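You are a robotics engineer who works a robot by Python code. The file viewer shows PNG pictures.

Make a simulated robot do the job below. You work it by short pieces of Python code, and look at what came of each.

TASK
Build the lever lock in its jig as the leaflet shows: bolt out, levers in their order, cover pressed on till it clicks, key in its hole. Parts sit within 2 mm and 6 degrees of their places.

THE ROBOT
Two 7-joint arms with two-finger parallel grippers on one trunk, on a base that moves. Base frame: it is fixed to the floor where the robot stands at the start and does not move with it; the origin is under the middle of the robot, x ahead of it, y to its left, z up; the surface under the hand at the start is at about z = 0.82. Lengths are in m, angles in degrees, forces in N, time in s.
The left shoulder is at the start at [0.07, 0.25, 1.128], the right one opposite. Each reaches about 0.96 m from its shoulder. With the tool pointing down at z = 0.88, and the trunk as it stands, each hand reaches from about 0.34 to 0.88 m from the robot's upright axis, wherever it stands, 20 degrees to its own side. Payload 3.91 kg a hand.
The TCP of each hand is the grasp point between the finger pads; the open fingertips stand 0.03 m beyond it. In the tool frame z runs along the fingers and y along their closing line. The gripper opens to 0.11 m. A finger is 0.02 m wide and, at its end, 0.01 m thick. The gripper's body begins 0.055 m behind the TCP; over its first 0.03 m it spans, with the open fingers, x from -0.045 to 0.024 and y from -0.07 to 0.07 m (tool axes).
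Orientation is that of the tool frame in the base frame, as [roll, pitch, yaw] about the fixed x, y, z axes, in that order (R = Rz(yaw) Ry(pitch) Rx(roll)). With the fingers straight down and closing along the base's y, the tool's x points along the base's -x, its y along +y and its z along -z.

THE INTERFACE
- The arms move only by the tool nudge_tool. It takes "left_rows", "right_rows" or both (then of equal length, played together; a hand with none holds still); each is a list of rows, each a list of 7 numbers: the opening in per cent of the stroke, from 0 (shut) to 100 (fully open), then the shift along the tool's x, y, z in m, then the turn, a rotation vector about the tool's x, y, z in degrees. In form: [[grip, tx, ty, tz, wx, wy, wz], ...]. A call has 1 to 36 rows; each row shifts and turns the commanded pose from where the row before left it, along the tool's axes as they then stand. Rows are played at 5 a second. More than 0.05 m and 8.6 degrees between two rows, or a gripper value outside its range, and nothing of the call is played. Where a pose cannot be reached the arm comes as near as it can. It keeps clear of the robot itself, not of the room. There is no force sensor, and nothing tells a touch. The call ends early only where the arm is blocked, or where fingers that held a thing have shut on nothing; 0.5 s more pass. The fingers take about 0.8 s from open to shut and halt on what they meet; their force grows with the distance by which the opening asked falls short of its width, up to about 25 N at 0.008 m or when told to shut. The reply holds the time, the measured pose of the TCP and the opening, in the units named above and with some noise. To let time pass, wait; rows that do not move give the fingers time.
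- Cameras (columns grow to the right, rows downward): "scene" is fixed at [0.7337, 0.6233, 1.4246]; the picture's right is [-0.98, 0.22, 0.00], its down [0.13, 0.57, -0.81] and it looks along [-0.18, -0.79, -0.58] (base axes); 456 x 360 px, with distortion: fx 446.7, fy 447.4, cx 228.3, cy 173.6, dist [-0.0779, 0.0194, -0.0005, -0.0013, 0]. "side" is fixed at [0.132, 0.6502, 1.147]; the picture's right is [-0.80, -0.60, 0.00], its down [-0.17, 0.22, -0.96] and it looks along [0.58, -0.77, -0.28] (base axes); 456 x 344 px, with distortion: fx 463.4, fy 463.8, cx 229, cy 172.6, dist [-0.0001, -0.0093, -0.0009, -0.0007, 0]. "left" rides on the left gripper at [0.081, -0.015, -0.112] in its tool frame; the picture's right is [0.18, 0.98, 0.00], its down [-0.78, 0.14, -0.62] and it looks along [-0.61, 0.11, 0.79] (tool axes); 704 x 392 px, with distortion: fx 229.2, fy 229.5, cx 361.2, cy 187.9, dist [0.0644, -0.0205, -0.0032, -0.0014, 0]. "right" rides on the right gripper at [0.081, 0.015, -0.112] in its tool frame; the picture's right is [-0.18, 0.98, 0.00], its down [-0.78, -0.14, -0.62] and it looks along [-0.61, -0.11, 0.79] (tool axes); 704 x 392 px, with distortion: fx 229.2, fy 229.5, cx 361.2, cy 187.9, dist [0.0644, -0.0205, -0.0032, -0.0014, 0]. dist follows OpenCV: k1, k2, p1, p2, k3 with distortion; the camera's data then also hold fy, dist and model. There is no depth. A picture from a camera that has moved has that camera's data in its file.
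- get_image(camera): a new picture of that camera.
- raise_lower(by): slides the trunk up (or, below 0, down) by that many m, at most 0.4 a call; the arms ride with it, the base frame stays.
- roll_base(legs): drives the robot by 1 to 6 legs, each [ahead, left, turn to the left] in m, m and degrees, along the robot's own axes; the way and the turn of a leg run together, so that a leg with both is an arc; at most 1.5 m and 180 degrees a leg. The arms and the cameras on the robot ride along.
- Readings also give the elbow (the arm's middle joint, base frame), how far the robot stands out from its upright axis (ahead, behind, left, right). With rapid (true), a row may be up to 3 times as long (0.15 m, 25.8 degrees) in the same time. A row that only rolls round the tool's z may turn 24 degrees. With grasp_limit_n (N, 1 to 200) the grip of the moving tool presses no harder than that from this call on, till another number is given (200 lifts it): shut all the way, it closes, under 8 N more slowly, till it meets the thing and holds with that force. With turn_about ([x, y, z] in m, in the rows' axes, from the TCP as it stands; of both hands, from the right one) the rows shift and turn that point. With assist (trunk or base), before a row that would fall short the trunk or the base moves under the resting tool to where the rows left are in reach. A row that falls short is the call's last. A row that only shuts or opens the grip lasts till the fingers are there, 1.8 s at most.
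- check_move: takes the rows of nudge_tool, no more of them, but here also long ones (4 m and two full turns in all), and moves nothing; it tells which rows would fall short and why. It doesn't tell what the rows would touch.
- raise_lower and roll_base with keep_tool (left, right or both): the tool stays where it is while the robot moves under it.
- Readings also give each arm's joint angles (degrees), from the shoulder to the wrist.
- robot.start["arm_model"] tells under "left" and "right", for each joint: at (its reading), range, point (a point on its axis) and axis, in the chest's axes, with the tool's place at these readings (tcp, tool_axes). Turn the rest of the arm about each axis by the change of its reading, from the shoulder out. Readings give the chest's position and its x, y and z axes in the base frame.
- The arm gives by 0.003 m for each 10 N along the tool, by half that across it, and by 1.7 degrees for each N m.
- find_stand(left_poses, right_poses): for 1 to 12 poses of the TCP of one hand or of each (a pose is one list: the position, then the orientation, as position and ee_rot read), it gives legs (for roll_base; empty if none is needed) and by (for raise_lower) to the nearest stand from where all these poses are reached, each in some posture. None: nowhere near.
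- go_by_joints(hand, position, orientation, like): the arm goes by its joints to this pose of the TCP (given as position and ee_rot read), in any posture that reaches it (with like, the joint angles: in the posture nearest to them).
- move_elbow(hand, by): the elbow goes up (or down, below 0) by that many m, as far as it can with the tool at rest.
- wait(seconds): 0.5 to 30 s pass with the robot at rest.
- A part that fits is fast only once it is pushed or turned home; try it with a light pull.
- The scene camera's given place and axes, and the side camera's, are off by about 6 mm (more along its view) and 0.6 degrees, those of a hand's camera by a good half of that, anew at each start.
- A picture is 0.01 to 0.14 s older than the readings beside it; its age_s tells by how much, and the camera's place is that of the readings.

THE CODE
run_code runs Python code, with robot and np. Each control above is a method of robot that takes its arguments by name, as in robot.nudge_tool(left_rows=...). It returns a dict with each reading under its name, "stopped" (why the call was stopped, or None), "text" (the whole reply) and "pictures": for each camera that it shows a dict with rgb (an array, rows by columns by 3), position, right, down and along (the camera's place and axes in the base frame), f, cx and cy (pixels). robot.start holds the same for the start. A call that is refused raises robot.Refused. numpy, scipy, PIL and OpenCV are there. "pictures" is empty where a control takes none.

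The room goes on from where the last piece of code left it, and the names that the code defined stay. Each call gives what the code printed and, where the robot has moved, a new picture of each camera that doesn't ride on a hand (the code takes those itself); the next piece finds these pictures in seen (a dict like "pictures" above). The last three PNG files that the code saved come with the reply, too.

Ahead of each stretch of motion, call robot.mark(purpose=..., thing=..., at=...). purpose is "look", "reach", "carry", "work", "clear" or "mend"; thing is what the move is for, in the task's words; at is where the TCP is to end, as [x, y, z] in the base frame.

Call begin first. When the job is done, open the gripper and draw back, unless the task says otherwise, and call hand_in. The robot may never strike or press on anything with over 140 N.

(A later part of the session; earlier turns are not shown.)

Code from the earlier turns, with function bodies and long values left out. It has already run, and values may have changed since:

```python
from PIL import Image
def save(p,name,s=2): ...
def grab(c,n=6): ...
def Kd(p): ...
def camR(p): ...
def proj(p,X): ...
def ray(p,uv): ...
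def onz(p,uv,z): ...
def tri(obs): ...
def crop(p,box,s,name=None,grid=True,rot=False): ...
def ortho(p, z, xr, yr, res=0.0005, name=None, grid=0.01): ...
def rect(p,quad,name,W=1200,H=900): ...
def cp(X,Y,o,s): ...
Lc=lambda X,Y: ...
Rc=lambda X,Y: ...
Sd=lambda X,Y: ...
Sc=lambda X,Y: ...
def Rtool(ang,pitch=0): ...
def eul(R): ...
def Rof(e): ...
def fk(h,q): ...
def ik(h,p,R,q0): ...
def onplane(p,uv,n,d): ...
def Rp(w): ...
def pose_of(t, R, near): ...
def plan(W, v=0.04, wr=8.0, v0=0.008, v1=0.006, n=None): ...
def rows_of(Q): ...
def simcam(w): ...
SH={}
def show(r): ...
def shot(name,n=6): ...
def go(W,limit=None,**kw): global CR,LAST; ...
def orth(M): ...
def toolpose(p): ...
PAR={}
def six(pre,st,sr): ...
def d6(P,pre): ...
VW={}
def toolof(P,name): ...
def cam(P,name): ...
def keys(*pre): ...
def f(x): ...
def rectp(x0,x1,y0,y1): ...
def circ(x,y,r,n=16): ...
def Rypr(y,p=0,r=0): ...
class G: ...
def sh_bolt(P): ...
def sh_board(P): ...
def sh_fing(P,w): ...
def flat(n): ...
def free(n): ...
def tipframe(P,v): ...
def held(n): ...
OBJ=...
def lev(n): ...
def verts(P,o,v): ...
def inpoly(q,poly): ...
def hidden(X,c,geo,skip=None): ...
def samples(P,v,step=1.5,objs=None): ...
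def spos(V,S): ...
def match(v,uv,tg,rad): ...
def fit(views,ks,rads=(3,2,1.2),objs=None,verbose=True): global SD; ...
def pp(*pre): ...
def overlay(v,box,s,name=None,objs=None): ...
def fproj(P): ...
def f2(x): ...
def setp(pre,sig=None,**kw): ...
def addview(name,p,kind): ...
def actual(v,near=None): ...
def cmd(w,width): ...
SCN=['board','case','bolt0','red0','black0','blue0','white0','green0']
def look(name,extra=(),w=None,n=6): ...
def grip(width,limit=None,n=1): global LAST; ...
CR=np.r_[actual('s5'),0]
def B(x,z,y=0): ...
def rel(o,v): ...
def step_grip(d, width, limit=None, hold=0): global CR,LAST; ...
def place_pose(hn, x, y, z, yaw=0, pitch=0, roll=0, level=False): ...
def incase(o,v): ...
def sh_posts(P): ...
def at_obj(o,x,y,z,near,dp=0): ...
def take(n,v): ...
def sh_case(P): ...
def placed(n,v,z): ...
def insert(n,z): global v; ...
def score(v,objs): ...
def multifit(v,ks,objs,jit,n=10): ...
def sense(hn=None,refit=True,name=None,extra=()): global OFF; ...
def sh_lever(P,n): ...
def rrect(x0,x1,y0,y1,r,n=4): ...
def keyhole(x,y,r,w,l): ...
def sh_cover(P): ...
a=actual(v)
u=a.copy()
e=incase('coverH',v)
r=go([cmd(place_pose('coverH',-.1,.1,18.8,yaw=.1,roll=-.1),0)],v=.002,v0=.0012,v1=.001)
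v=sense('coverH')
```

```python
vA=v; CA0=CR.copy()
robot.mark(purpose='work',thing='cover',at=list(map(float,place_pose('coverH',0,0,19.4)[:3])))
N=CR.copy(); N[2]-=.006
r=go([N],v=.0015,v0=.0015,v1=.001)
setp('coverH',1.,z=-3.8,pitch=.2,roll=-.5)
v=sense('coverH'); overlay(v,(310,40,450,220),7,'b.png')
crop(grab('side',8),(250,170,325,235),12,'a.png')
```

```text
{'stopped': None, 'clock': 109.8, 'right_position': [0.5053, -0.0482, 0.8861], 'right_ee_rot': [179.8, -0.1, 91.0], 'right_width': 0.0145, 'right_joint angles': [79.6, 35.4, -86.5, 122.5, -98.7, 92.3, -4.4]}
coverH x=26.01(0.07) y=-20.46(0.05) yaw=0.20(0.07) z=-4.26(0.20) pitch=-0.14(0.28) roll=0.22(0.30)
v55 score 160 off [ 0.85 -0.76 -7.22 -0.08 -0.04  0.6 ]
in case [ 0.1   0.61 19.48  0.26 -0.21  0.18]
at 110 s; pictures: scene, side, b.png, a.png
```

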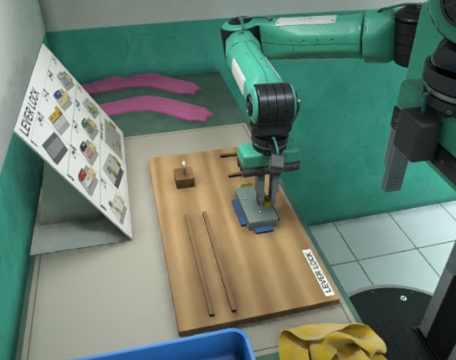

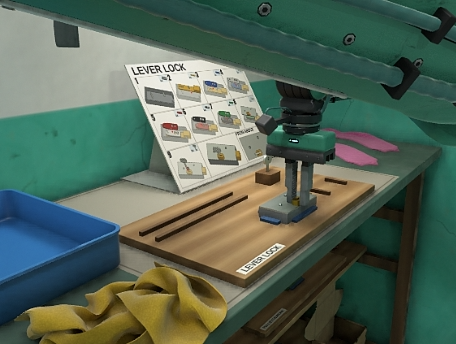

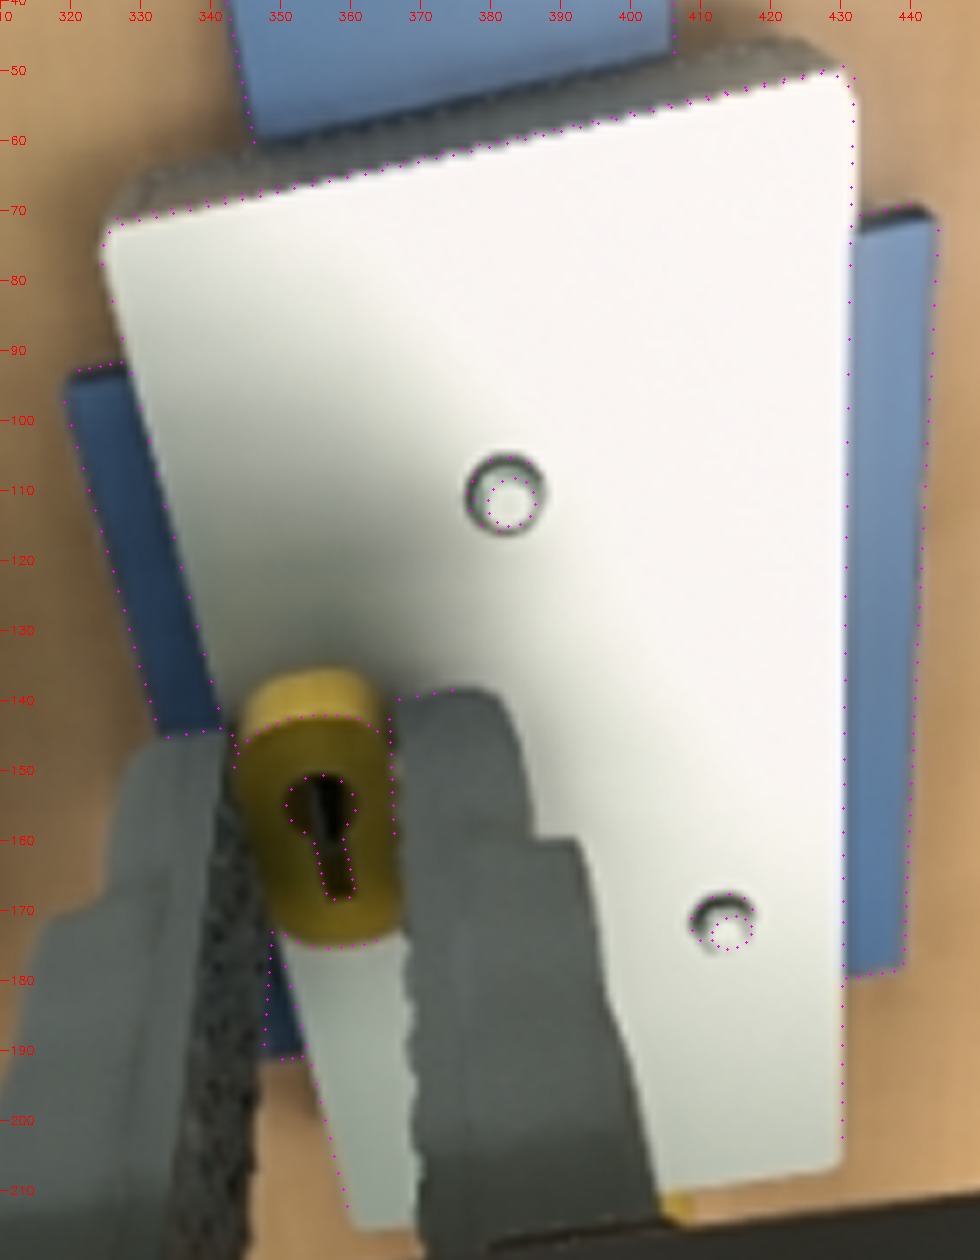

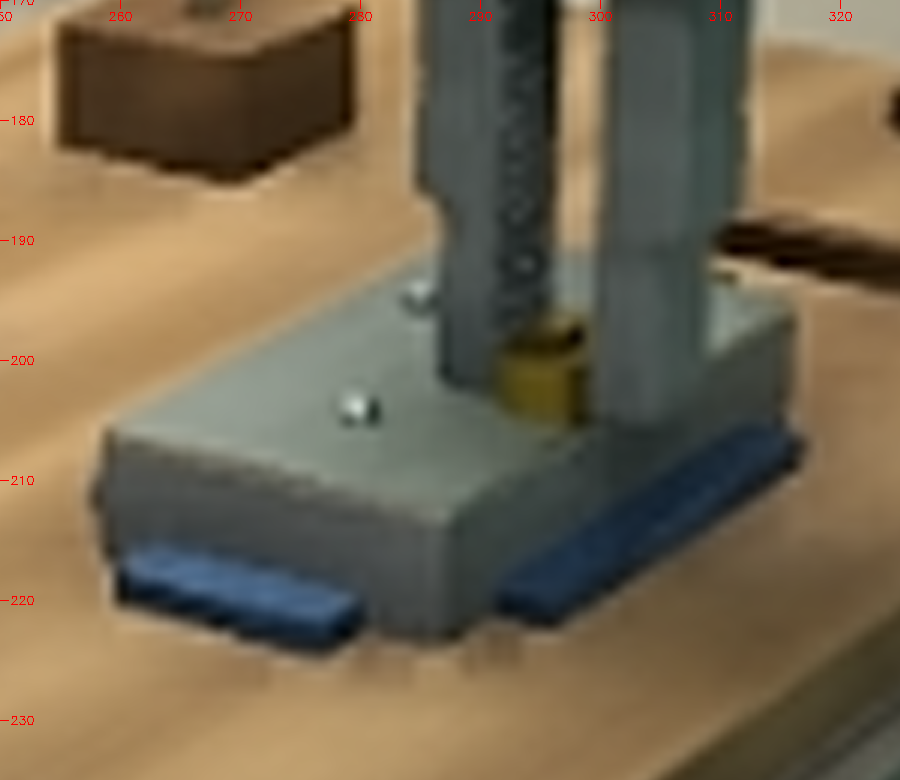

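```python
vB=v
robot.mark(purpose='work',thing='cover',at=list(map(float,place_pose('coverH',0,0,21)[:3])))
N=CR.copy(); N[2]+=.0066+.0028; N[0]+=.0002
r=go([N],v=.003,v0=.003,v1=.0008)
v=sense('coverH'); overlay(v,(310,40,450,220),7,'b.png')
crop(grab('side',8),(250,170,325,235),12,'a.png')
Image.fromarray(np.vstack([np.hstack([crop(SH[k],b,14,None,False) for k in(vA,vB,v)]) for b in((370,98,394,122),(401,160,425,184))])).save('c.png')
```

```text
{'stopped': None, 'clock': 111.1, 'right_position': [0.5055, -0.0482, 0.8864], 'right_ee_rot': [-179.7, 0.0, 91.0], 'right_width': 0.0145, 'right_joint angles': [79.7, 35.3, -86.4, 122.6, -98.3, 92.5, -4.3]}
coverH x=26.17(0.07) y=-20.57(0.05) yaw=0.09(0.07) z=-3.62(0.19) pitch=0.44(0.27) roll=0.13(0.29)
v56 score 181 off [ 0.77 -0.88  1.98 -0.1  -0.08  0.28]
in case [ 0.4   0.41 20.22  0.17  0.4   0.41]
at 111 s; pictures: scene, side, b.png, a.png, c.png
```

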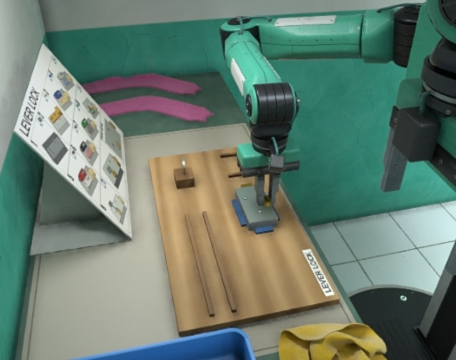

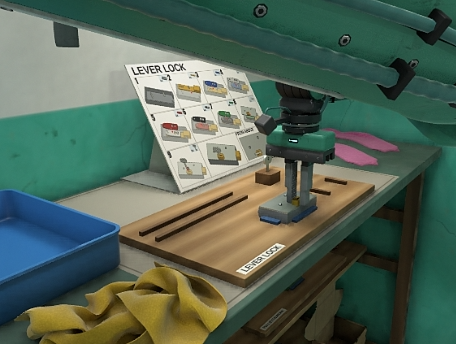

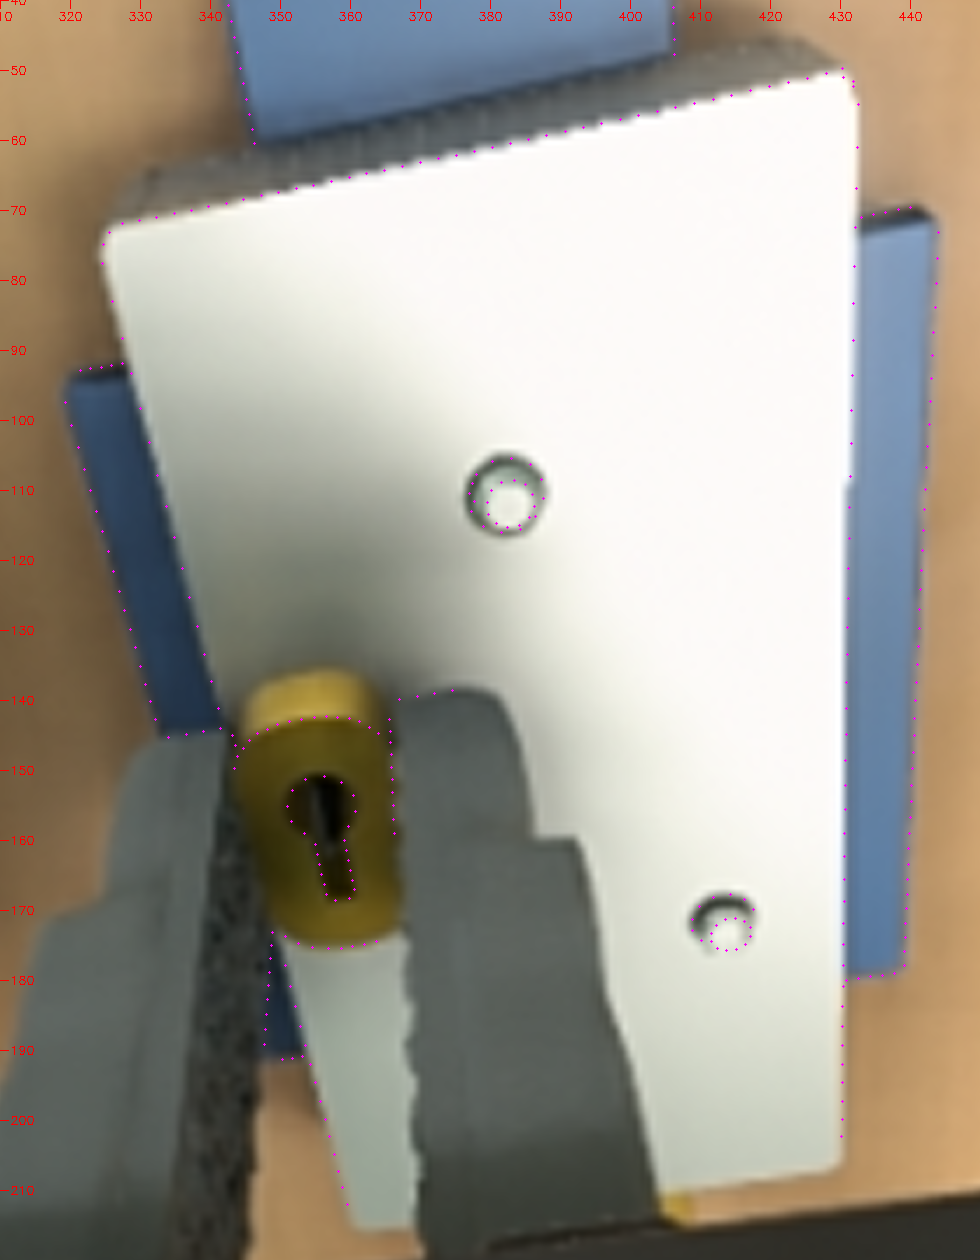

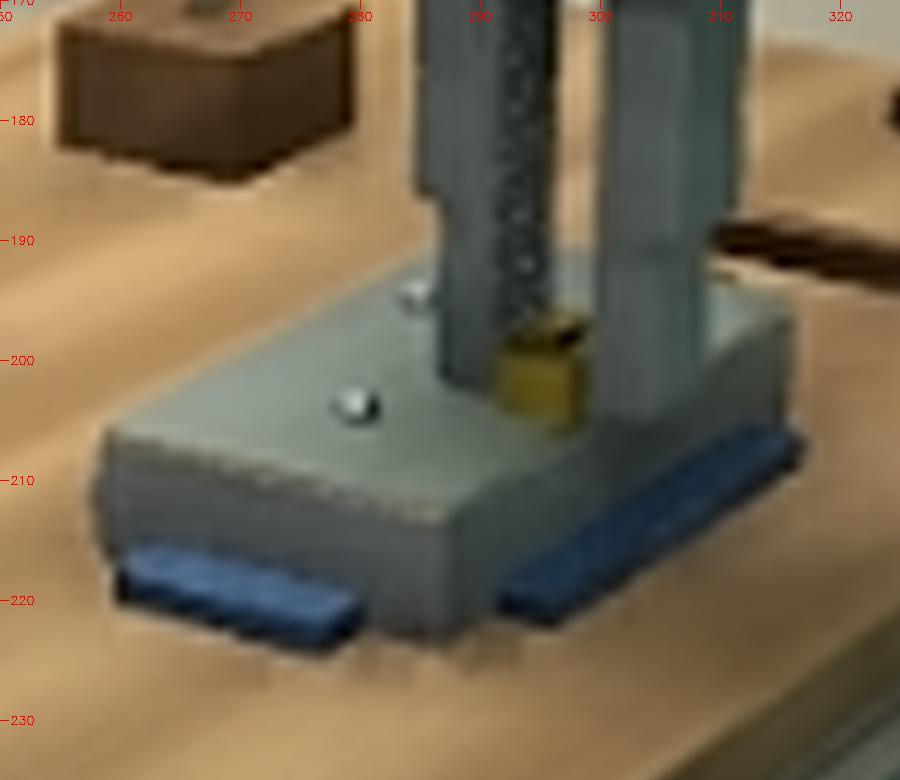

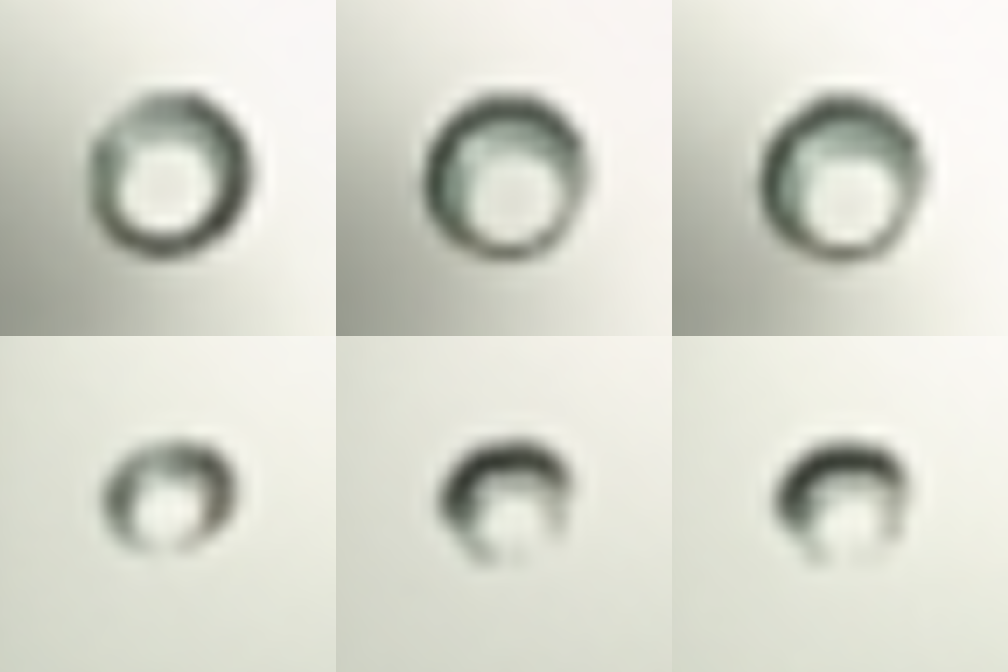

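```python
# bow: hole seen on its +x face (s4,s6,s7) and on its -x face (v36)
print(tri([(cam(PAR,'s4'),(216.3,86.3)),(cam(PAR,'s6'),(260.3,123.8)),(cam(PAR,'s7'),(248.7,154.2))]))
print(onz(cam(PAR,'s4'),[(243,67)],(PAR['z.b']+PAR['D.kh'])/1000),onz(cam(PAR,'v36'),[(215.5,68),(204,42)],(PAR['z.b']+PAR['D.kh'])/1000))
def ell(x,y,a,b,n=24): t=np.arange(n)*2*np.pi/n; return np.c_[x+a*np.cos(t),y+b*np.sin(t)]
RB=np.array([[1,0,0],[0,0,-1],[0,1,0.]])  # local x=key x, local y=key z
def keyobjs(name,pose):
    def face(P,v):
        t,R=pose(P,v); c=VW[v]['p']['position']*1000; s=1 if (c-t)@(R@RB[:,2])>0 else -1
        return t,R@RB@np.diag([s,1,s])
    def side(P,v):
        t,R=pose(P,v); return 1 if (VW[v]['p']['position']*1000-t)@(R@RB[:,2])>0 else -1
    def shb(P,v):
        g=G(P,'K'); s=side(P,v); xs=sorted([-s*g.r,-s*g.bl])
        return [([ell(0,0,g.a,g.b),ell(0,g.hz,g.h,g.h,12)[::-1]],-g.t,g.t,'full'),([rectp(xs[0],xs[1],-g.l+g.b0,-g.l+g.b1)],-g.bt,g.bt,'top')]
    def bill(P,v):
        t,R=pose(P,v); d=cam(P,v)['position']*1000-t; y=R[:,2]; z=d-y*(d@y); z/=np.linalg.norm(z); return t,np.c_[np.cross(y,z),y,z]
    def shs(P,v):
        g=G(P,'K'); return [([np.array([[s*g.r,-g.l+1],[s*g.r+.001,-g.b-1],[s*g.r-.001,-g.b-1]])],-.01,.01,'top') for s in(-1,1)]
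    OBJ[name]=(shb,face); OBJ[name+'s']=(shs,bill); OBJ[name+'p']=(None,pose)
setp('K',2,a=14,b=13,h=2.7,hz=2,t=2,r=2.9,bl=9.5,l=48,b0=1,b1=9,bt=1)
setp('key0',4,x=653,y=-178.5,z=882,yaw=90.8,pitch=0,roll=0); keyobjs('key0',free('key0'))
vk=['s2','s3','s4','s5','s6','s7','s8','v36']
for k in vk: VW[k]['objs']+=['key0','key0s']
fit(vk,keys('key0','K'),objs=['key0','key0s'],rads=(6,5,4,3,2,1.5,1.2)); pp('key0','K')
Image.fromarray(np.hstack([overlay('s4',(170,20,270,140),5,None,['key0','key0s']),overlay('v36',(135,20,235,140),5,None,['key0','key0s']),overlay('s7',(200,90,290,210),5,None,['key0','key0s'])])).save('a.png')
crop(SH['s3'],(530,55,595,115),12,'b.png',False)
```

```text
(array([ 0.65506, -0.1784 ,  0.88676]), [0.0, 0.0, 0.0])
[[ 0.65224 -0.17836  0.85616]] [[ 0.65346 -0.1781   0.85616]
 [ 0.65303 -0.18859  0.85616]]
n 1181 median|r| 0.167
key0 x=652.85(0.02) y=-178.91(0.05) z=884.64(0.06) yaw=90.56(0.11) pitch=1.48(0.15) roll=-0.08(0.12)
K a=15.41(0.05) b=10.31(0.08) h=1.41(0.08) hz=-0.26(0.15) t=2.12(0.02) r=3.12(0.02) bl=9.50(2.00) l=48.00(2.00) b0=1.00(2.00) b1=9.00(2.00) bt=1.00(2.00)
at 111 s; pictures: a.png, b.png
```

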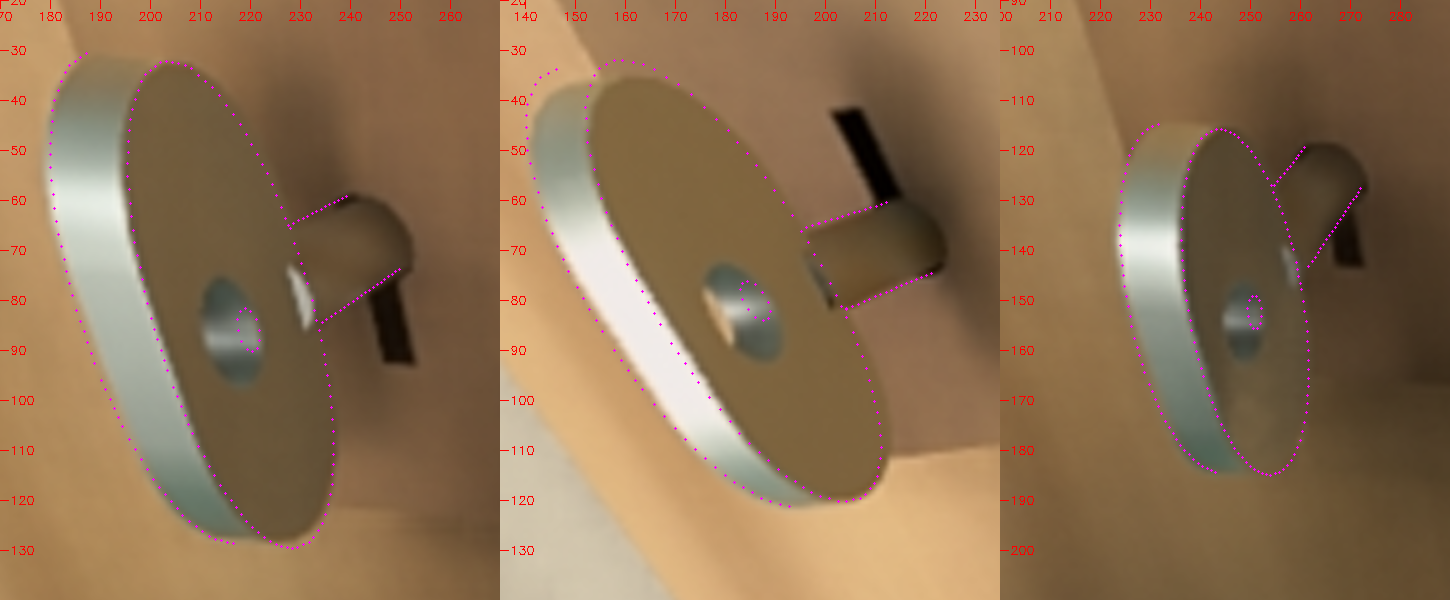

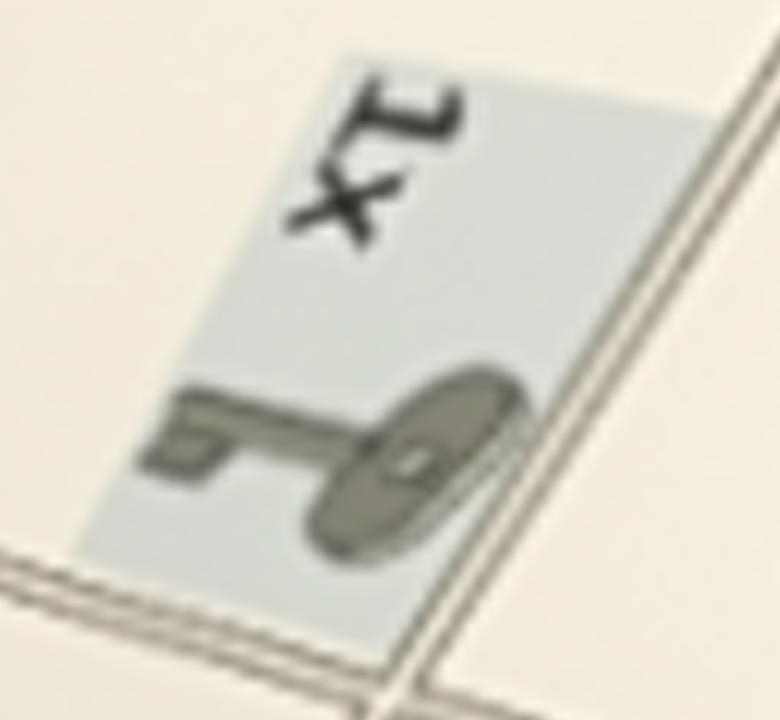

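```python
setp('K',.5,h=3,hz=2,a=15,b=10); PAR['key0.pitch']=0; PAR['key0.y']=-178.4
fit(vk,keys('key0','K'),objs=['key0','key0s'],rads=(2,1.5,1.2)); pp('key0','K')
a=actual(v); up=a.copy(); up[2]+=.018
robot.mark(purpose='clear',thing='cover',at=list(map(float,up[:3])))
step_grip([-.0004,0,-.0025,0,0,0],.021)
t,R=OBJ['coverH'][1](PAR,vB); setp('cover2',1,x=t[0],y=t[1],z=PAR['z.b']+19.4,yaw=91); setp('cover2',.1,pitch=0,roll=0); OBJ['cover2']=(OBJ['cover0'][0],free('cover2'))
SCN[:]=['board','case','bolt2','cover2','key0','key0s']
OFF=np.array([0,.0003,-0.0005,0,.0,0.1])
hb=at_obj('key0p',0,0,16,90); hb[4:6]=0; hb[3]=90.8; print(hb)
robot.mark(purpose='reach',thing='key',at=list(map(float,hb[:3])))
r=go([np.r_[CR[:2],up[2],CR[3:]],cmd([a[0]+.04,a[1]-.035,.945,90.8,0,0],.021),cmd([hb[0]-.018,hb[1]+.016,.952,90.8,0,0],.016),cmd(hb,.016)],v0=.005,v=.03)
v=sense(); print(rel('key0p',v)); save(SH[v],'a.png'); overlay(v,(280,60,420,200),7,'b.png')
```

```text
n 1257 median|r| 0.163
key0 x=652.91(0.02) y=-178.62(0.04) z=884.79(0.06) yaw=90.69(0.12) pitch=0.80(0.12) roll=-0.55(0.13)
K a=15.16(0.05) b=10.11(0.07) h=3.39(0.06) hz=1.74(0.10) t=2.12(0.02) r=3.05(0.02) bl=9.50(2.00) l=48.00(2.00) b0=1.00(2.00) b1=9.00(2.00) bt=1.00(2.00)
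{'stopped': None, 'clock': 112.0, 'right_position': [0.5051, -0.0483, 0.8861], 'right_ee_rot': [-179.8, 0.1, 91.0], 'right_width': 0.0205, 'right_joint angles': [79.6, 35.3, -86.4, 122.5, -98.4, 92.5, -4.3]}
[ 0.65246 -0.17929  0.93269 90.8      0.       0.     ]
{'stopped': None, 'clock': 114.7, 'right_position': [0.6519, -0.1798, 0.9346], 'right_ee_rot': [179.9, 0.2, 91.0], 'right_width': 0.0177, 'right_joint angles': [84.5, 45.5, -82.4, 101.4, -93.4, 94.3, -35.5]}
v57 score 263 off [ 0.85  0.44 -1.63 -0.02  0.09  0.14]
[-0.58  1.11 19.05  0.13 -0.89  0.52]
at 115 s; pictures: scene, side, a.png, b.png
```

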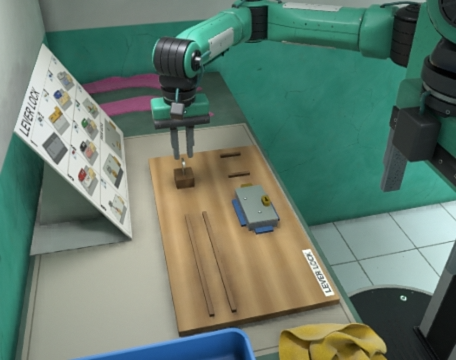

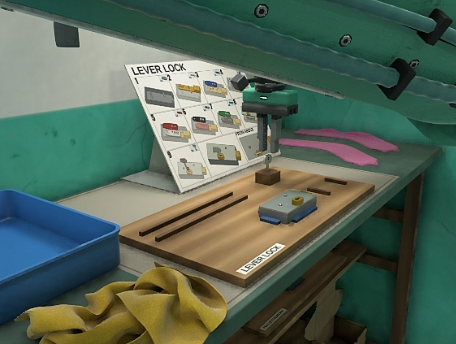

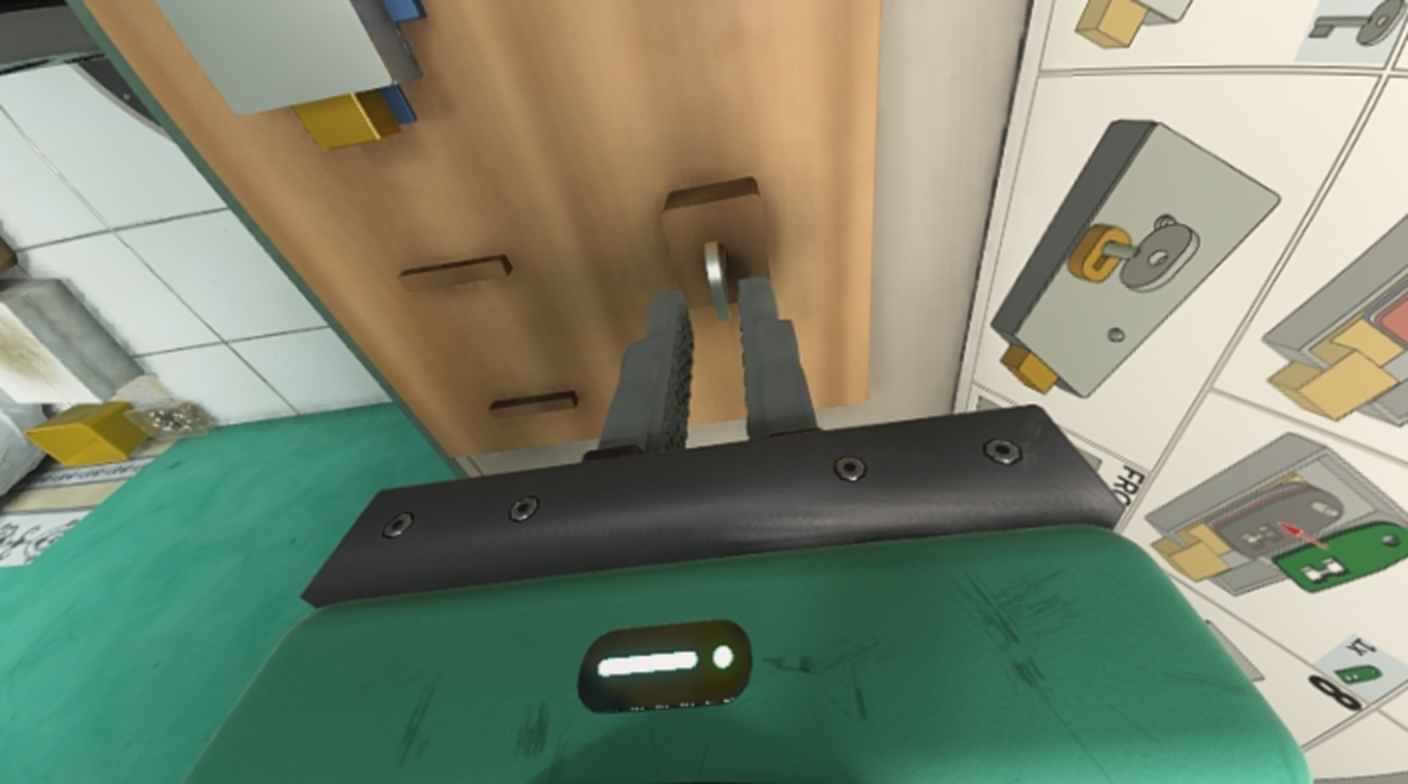

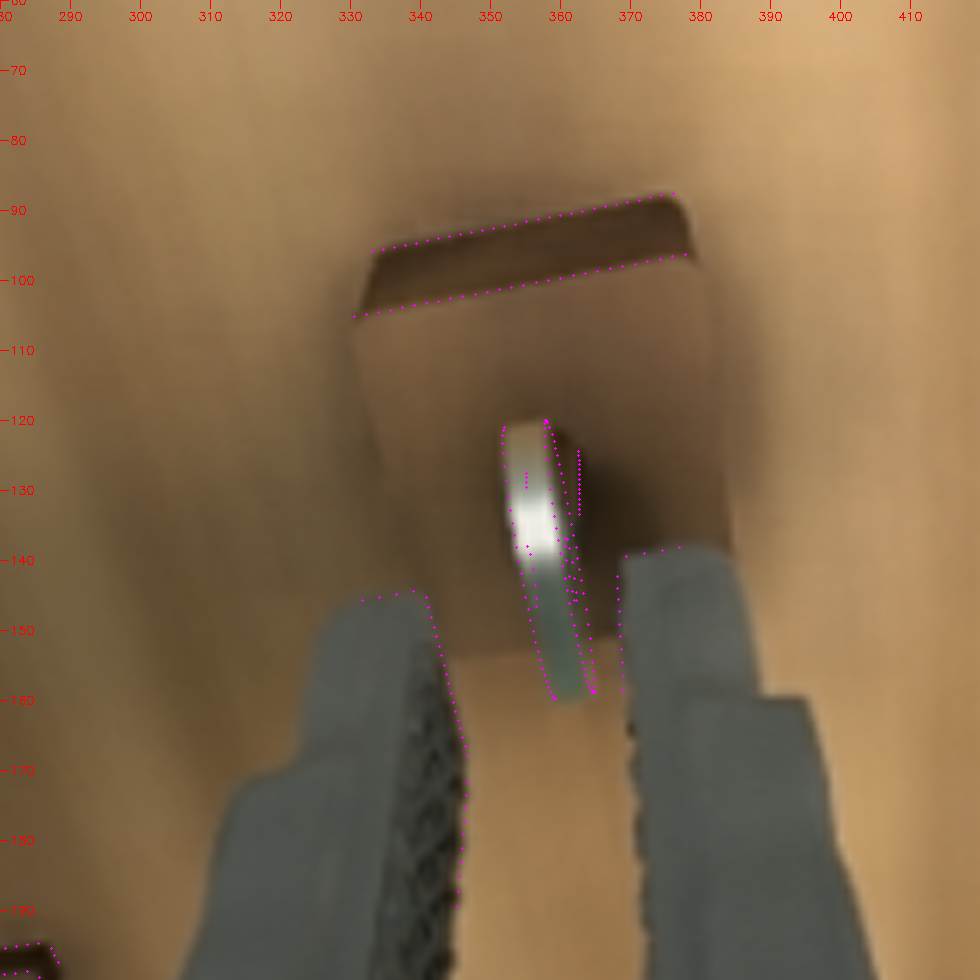

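```python
g=at_obj('key0p',0,0,-5.5,90); g[3:6]=[90.75,.2,-.1]; g[:2]=[PAR['key0.x']/1000,PAR['key0.y']/1000]
robot.mark(purpose='reach',thing='key',at=list(map(float,g[:3])))
OFF[:3]*=.8
r=go([cmd(g,.016)],v=.008,v0=.005,v1=.002)
v=sense(); e=rel('key0p',v); print(e)
if abs(e[1])<2 and -5.5<e[2]<-1:
    d=g-actual(v); d[2]=0; d[3:]*=.5; print(d)
    r=step_grip(d,0,hold=1)
    t,R=OBJ['key0p'][1](PAR,None); SCN[:]=['board','case','bolt2','cover2']
    v=sense(); a_,A=tipframe(PAR,v); d=(t-a_)@A; print(d,rel('key0p',v))
    setp('keyH',.7,x=d[0],z=d[2],pitch=.3); setp('keyH',.15,y=-.1,yaw=0,roll=0); keyobjs('keyH',held('keyH')); VW[v]['objs']+=['keyH','keyHs']
overlay(v,(300,80,410,190),8,'b.png')
```

```text
{'stopped': None, 'clock': 116.0, 'right_position': [0.6524, -0.1774, 0.912], 'right_ee_rot': [180.0, -0.1, 90.7], 'right_width': 0.0177, 'right_joint angles': [82.5, 45.2, -83.1, 101.0, -95.0, 92.3, -35.4]}
v58 score 280 off [ 1.11 -1.3  -0.8   0.24  0.12  0.08]
[ 1.69  0.44 -4.14 -0.2  -0.63  0.51]
[ 0.00043 -0.00165  0.       0.13127  0.01379 -0.03181]
{'stopped': None, 'clock': 116.9, 'right_position': [0.6539, -0.1794, 0.911], 'right_ee_rot': [180.0, -0.1, 90.7], 'right_width': 0.0039, 'right_joint angles': [82.5, 45.3, -83.1, 100.9, -94.9, 92.3, -35.6]}
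v59 score 206 off [ 0.83 -1.23 -1.02  0.38  0.12 -0.03]
[-0.01267  0.26558  3.88871] [-0.03 -0.23 -3.89 -0.21 -0.62  0.58]
at 117 s; pictures: scene, side, b.png
```

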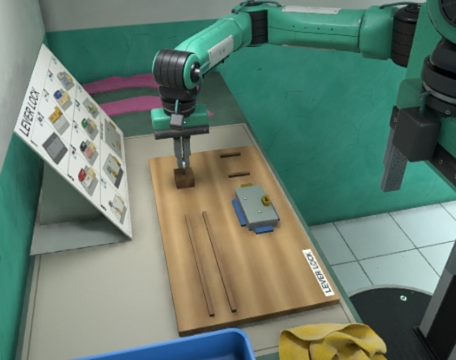

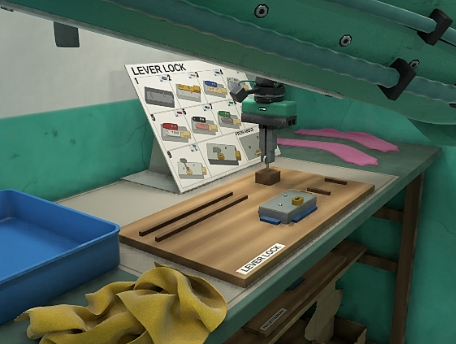

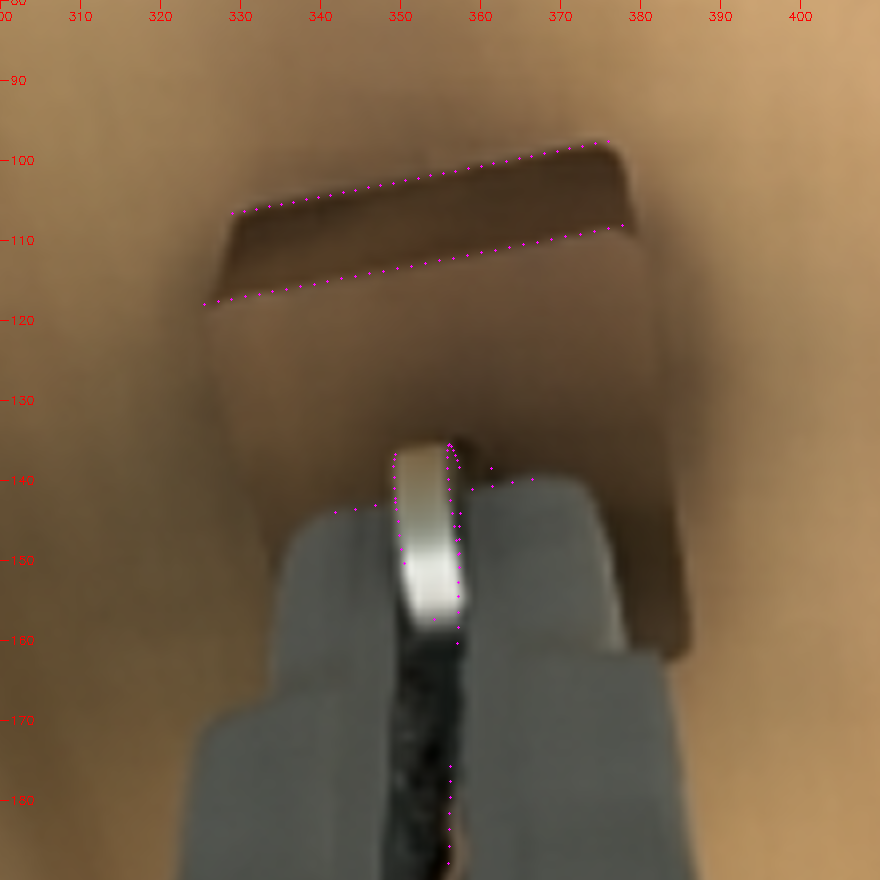

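```python
a=actual(v); N=CR.copy(); N[2]+=.032
tc,Rc_=OBJ['cover2'][1](PAR,None); t,R=OBJ['case'][1](PAR,None); KH=(tc+Rc_@[PAR['V.kx'],PAR['V.ky'],PAR['V.bh']]-t)@R; print(KH)
h=place_pose('keyH',KH[0],KH[1],87,yaw=.15); OFF=np.array([.0003,-.0006,-.0006,.15,.05,0.0]); print(h)
robot.mark(purpose='carry',thing='key',at=list(map(float,h[:3])))
r=go([N,cmd([a[0]-.025,a[1]+.022,.962,90.8,0,0],0),cmd([h[0]+.018,h[1]-.016,.96,h[3],h[4],0],0),cmd(h,0)],v=.022,v0=.002,v1=.003)
v=sense(extra=['keyH','keyHs']); fit([v],keys('v_'+v,'cover2'),objs=SCN,rads=(2,1.2)); OFF=CR[:6]-actual(v); print(incase('cover2',v),incase('keyHp',v))
overlay(v,(320,90,400,170),12,'b.png'); crop(SH[v],(320,90,400,170),12,'c.png')
def ext(tag):
    for nm,c,kd in(('scene'+tag,'scene','scene'),('side'+tag,'side','side'),('l'+tag,'left','le')):
        addview(nm,grab(c,10),kd); VW[nm]['objs']=SCN+['keyW','keyWs']
    fit(['l'+tag],keys('v_l'+tag),objs=SCN,verbose=False)
    Image.fromarray(np.hstack([overlay(k+tag,(u[0]-20,u[1]-35,u[0]+20,u[1]+20),12,None,['keyW','keyWs']) for k in('scene','side','l') for u in [proj(cam(PAR,k+tag),np.array([.505,-.043,.872])).round()]])).save('a.png')
keyobjs('keyW',lambda P,_:held('keyH')(P,v)); ext('4')
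```

```text
[-21.81587  20.94384  30.60499]
[ 0.50474 -0.04301  0.94548 91.00689 -0.3      0.     ]
{'stopped': None, 'clock': 120.4, 'right_position': [0.5043, -0.0438, 0.9467], 'right_ee_rot': [-180.0, -0.1, 91.0], 'right_width': 0.0039, 'right_joint angles': [84.1, 34.5, -82.2, 123.1, -91.9, 96.3, -3.1]}
v60 score 352 off [ 1.04 -0.02 -1.22  0.15 -0.23  0.09]
n 444 median|r| 0.16
[ 0.13  0.49 19.94  0.37  0.03  0.01] [-22.48  21.51  87.96   0.23   0.32   0.01]
at 120 s; pictures: scene, side, b.png, c.png, a.png
```

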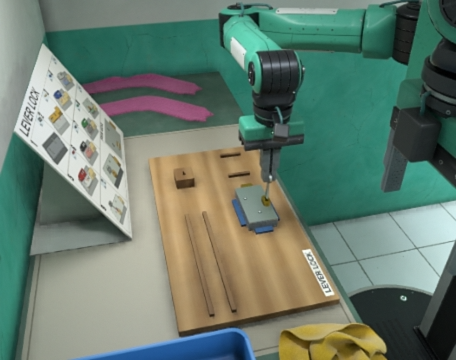

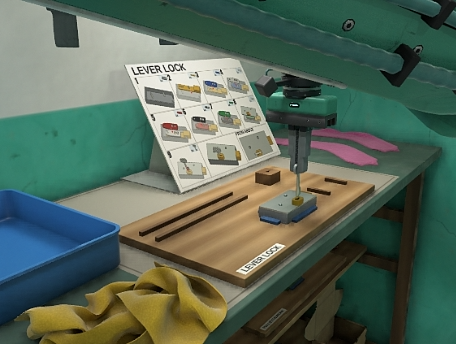

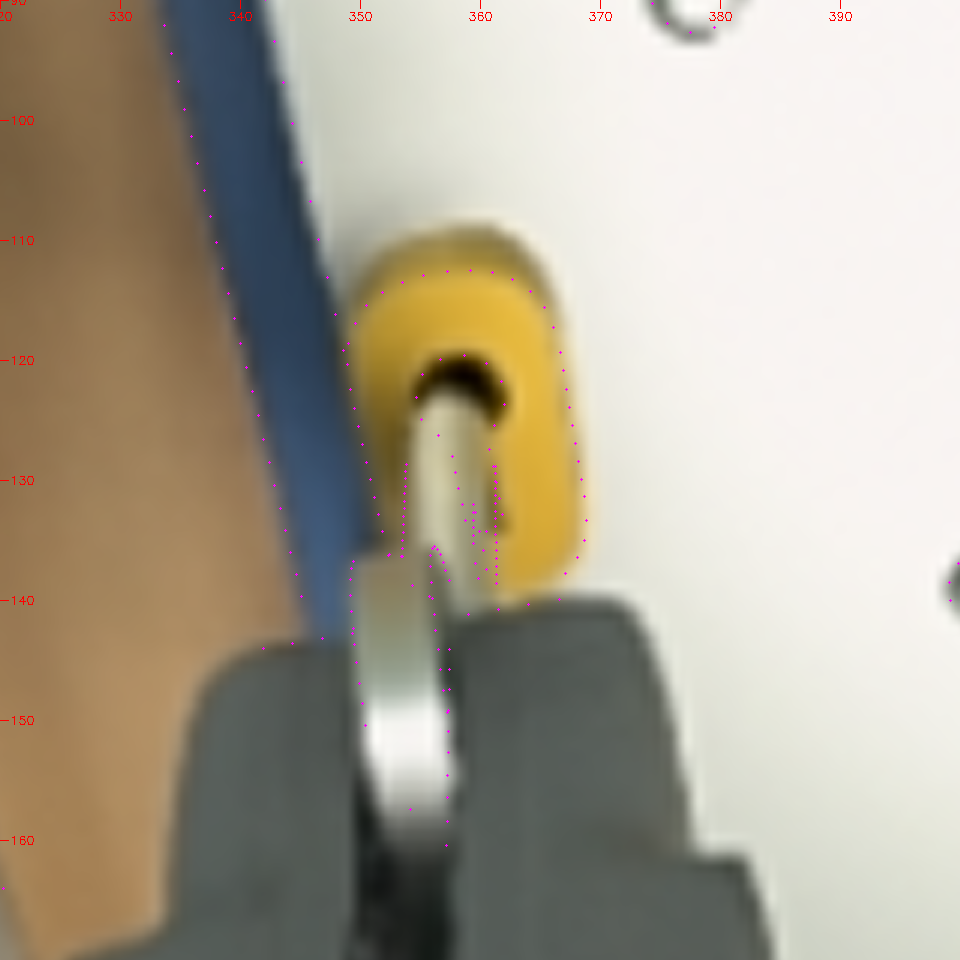

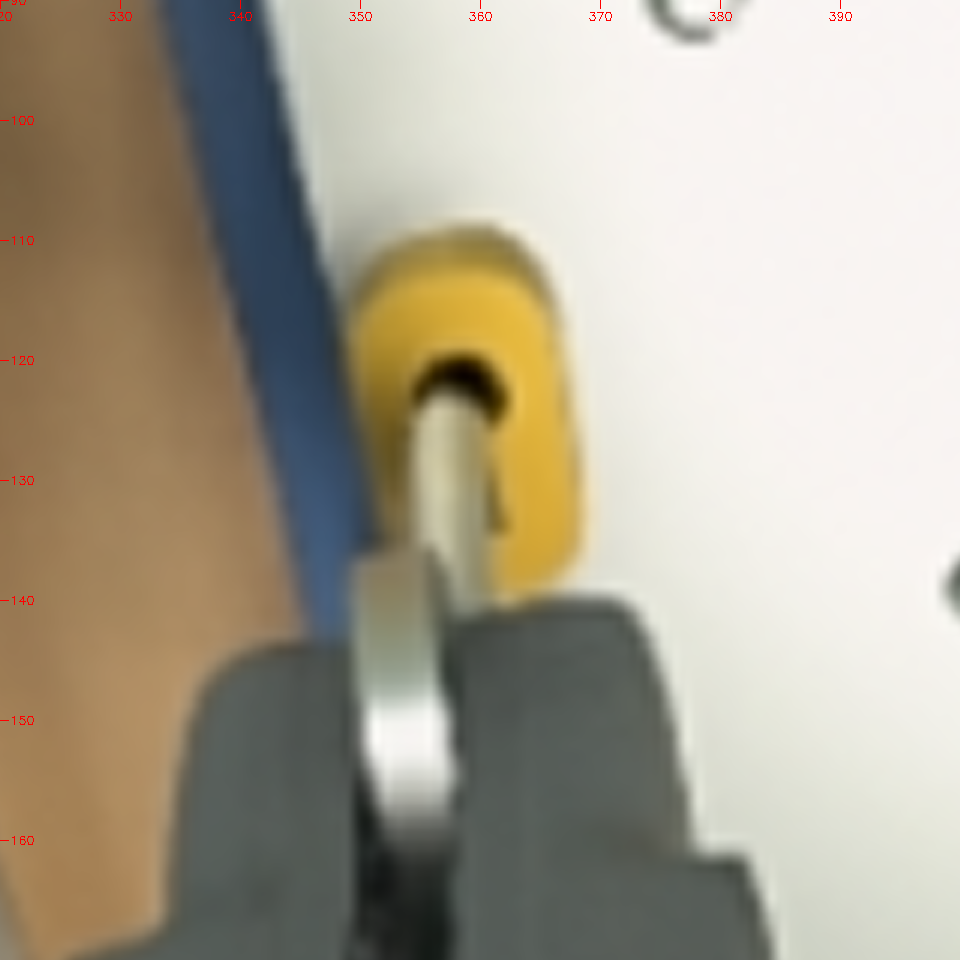

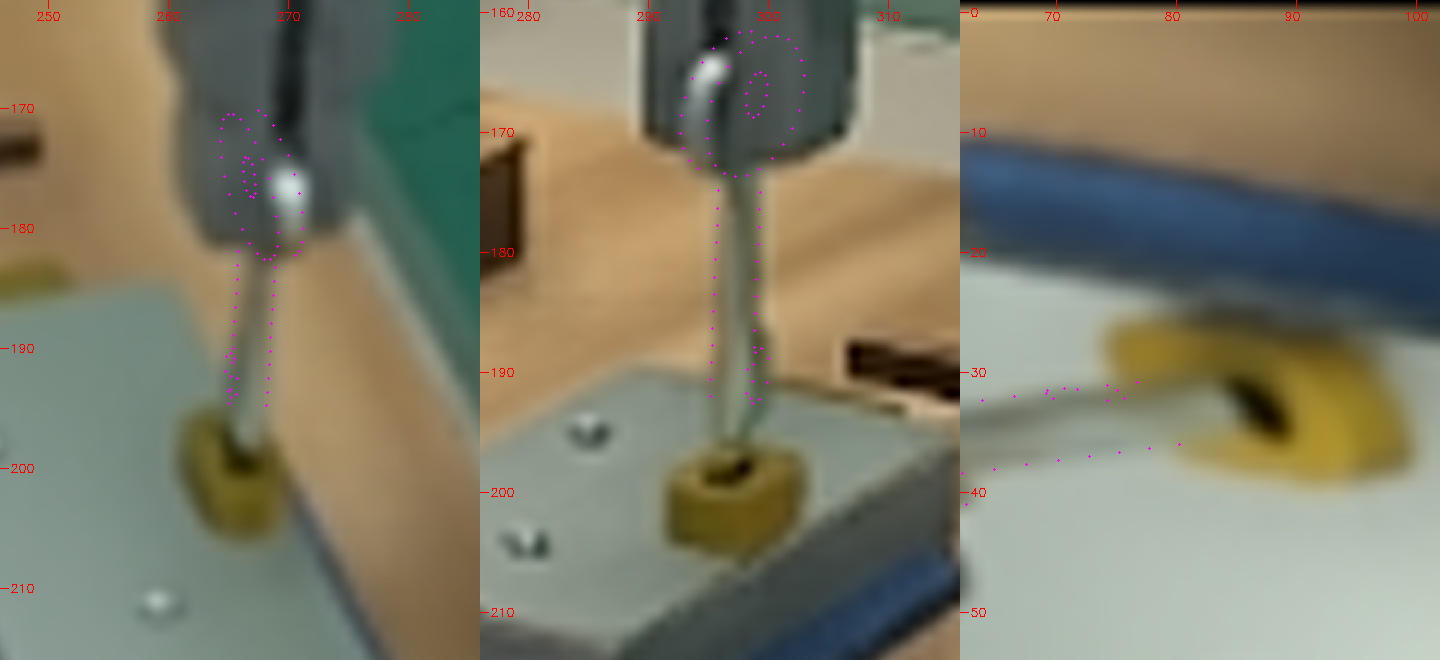

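```python
PAR['K.l']=52.4; PAR['K.r']=2.9
def keytip(v):
    tc,Rc_=OBJ['cover2'][1](PAR,None); tk,Rk=OBJ['keyHp'][1](PAR,v)
    return ((tk+Rk@[0,0,-52.4]-tc)@Rc_-[PAR['V.kx'],PAR['V.ky'],PAR['V.bh']]).round(2)
tk,Rk=OBJ['keyHp'][1](PAR,v)
print(proj(cam(PAR,v),(tk+np.array([[2.9,0,-52.4],[2,0,-52.4],[2.9,0,-51]])@Rk.T)/1000),proj(cam(PAR,'side4'),(tk+Rk@[0,0,-52.4])/1000),keytip(v))
def keypose(x,y,z,yaw=0.):
    tc,Rc_=OBJ['cover2'][1](PAR,None); t,R=OBJ['case'][1](PAR,None); K_=(tc+Rc_@[PAR['V.kx'],PAR['V.ky'],PAR['V.bh']]-t)@R
    return place_pose('keyH',K_[0]+x,K_[1]+y,K_[2]+52.4+z,yaw=PAR['cover2.yaw']-PAR['case.yaw']+yaw)
r=go([cmd(keypose(0,.1,.9),0)],v=.002,v0=.0015,v1=.001)
v=sense(extra=['keyH','keyHs']); print(keytip(v),incase('keyHp',v))
crop(SH[v],(335,100,385,150),16,'c.png'); ext('5')
```

```text
[[356.90488 122.28022]
 [357.10841 123.31013]
 [356.8907  122.95637]] [296.69716 196.13482] [-0.15  0.67  4.42]
{'stopped': None, 'clock': 121.1, 'right_position': [0.5062, -0.0425, 0.9432], 'right_ee_rot': [-179.8, 0.5, 91.1], 'right_width': 0.0039, 'right_joint angles': [84.0, 34.2, -82.6, 122.7, -92.1, 96.5, -3.1]}
v61 score 320 off [ 0.56 -0.01 -1.43  0.24 -0.06 -0.21]
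[-0.07  0.08  0.77] [-21.91  20.75  84.31   0.19  -0.21   0.2 ]
at 121 s; pictures: scene, side, c.png, a.png
```

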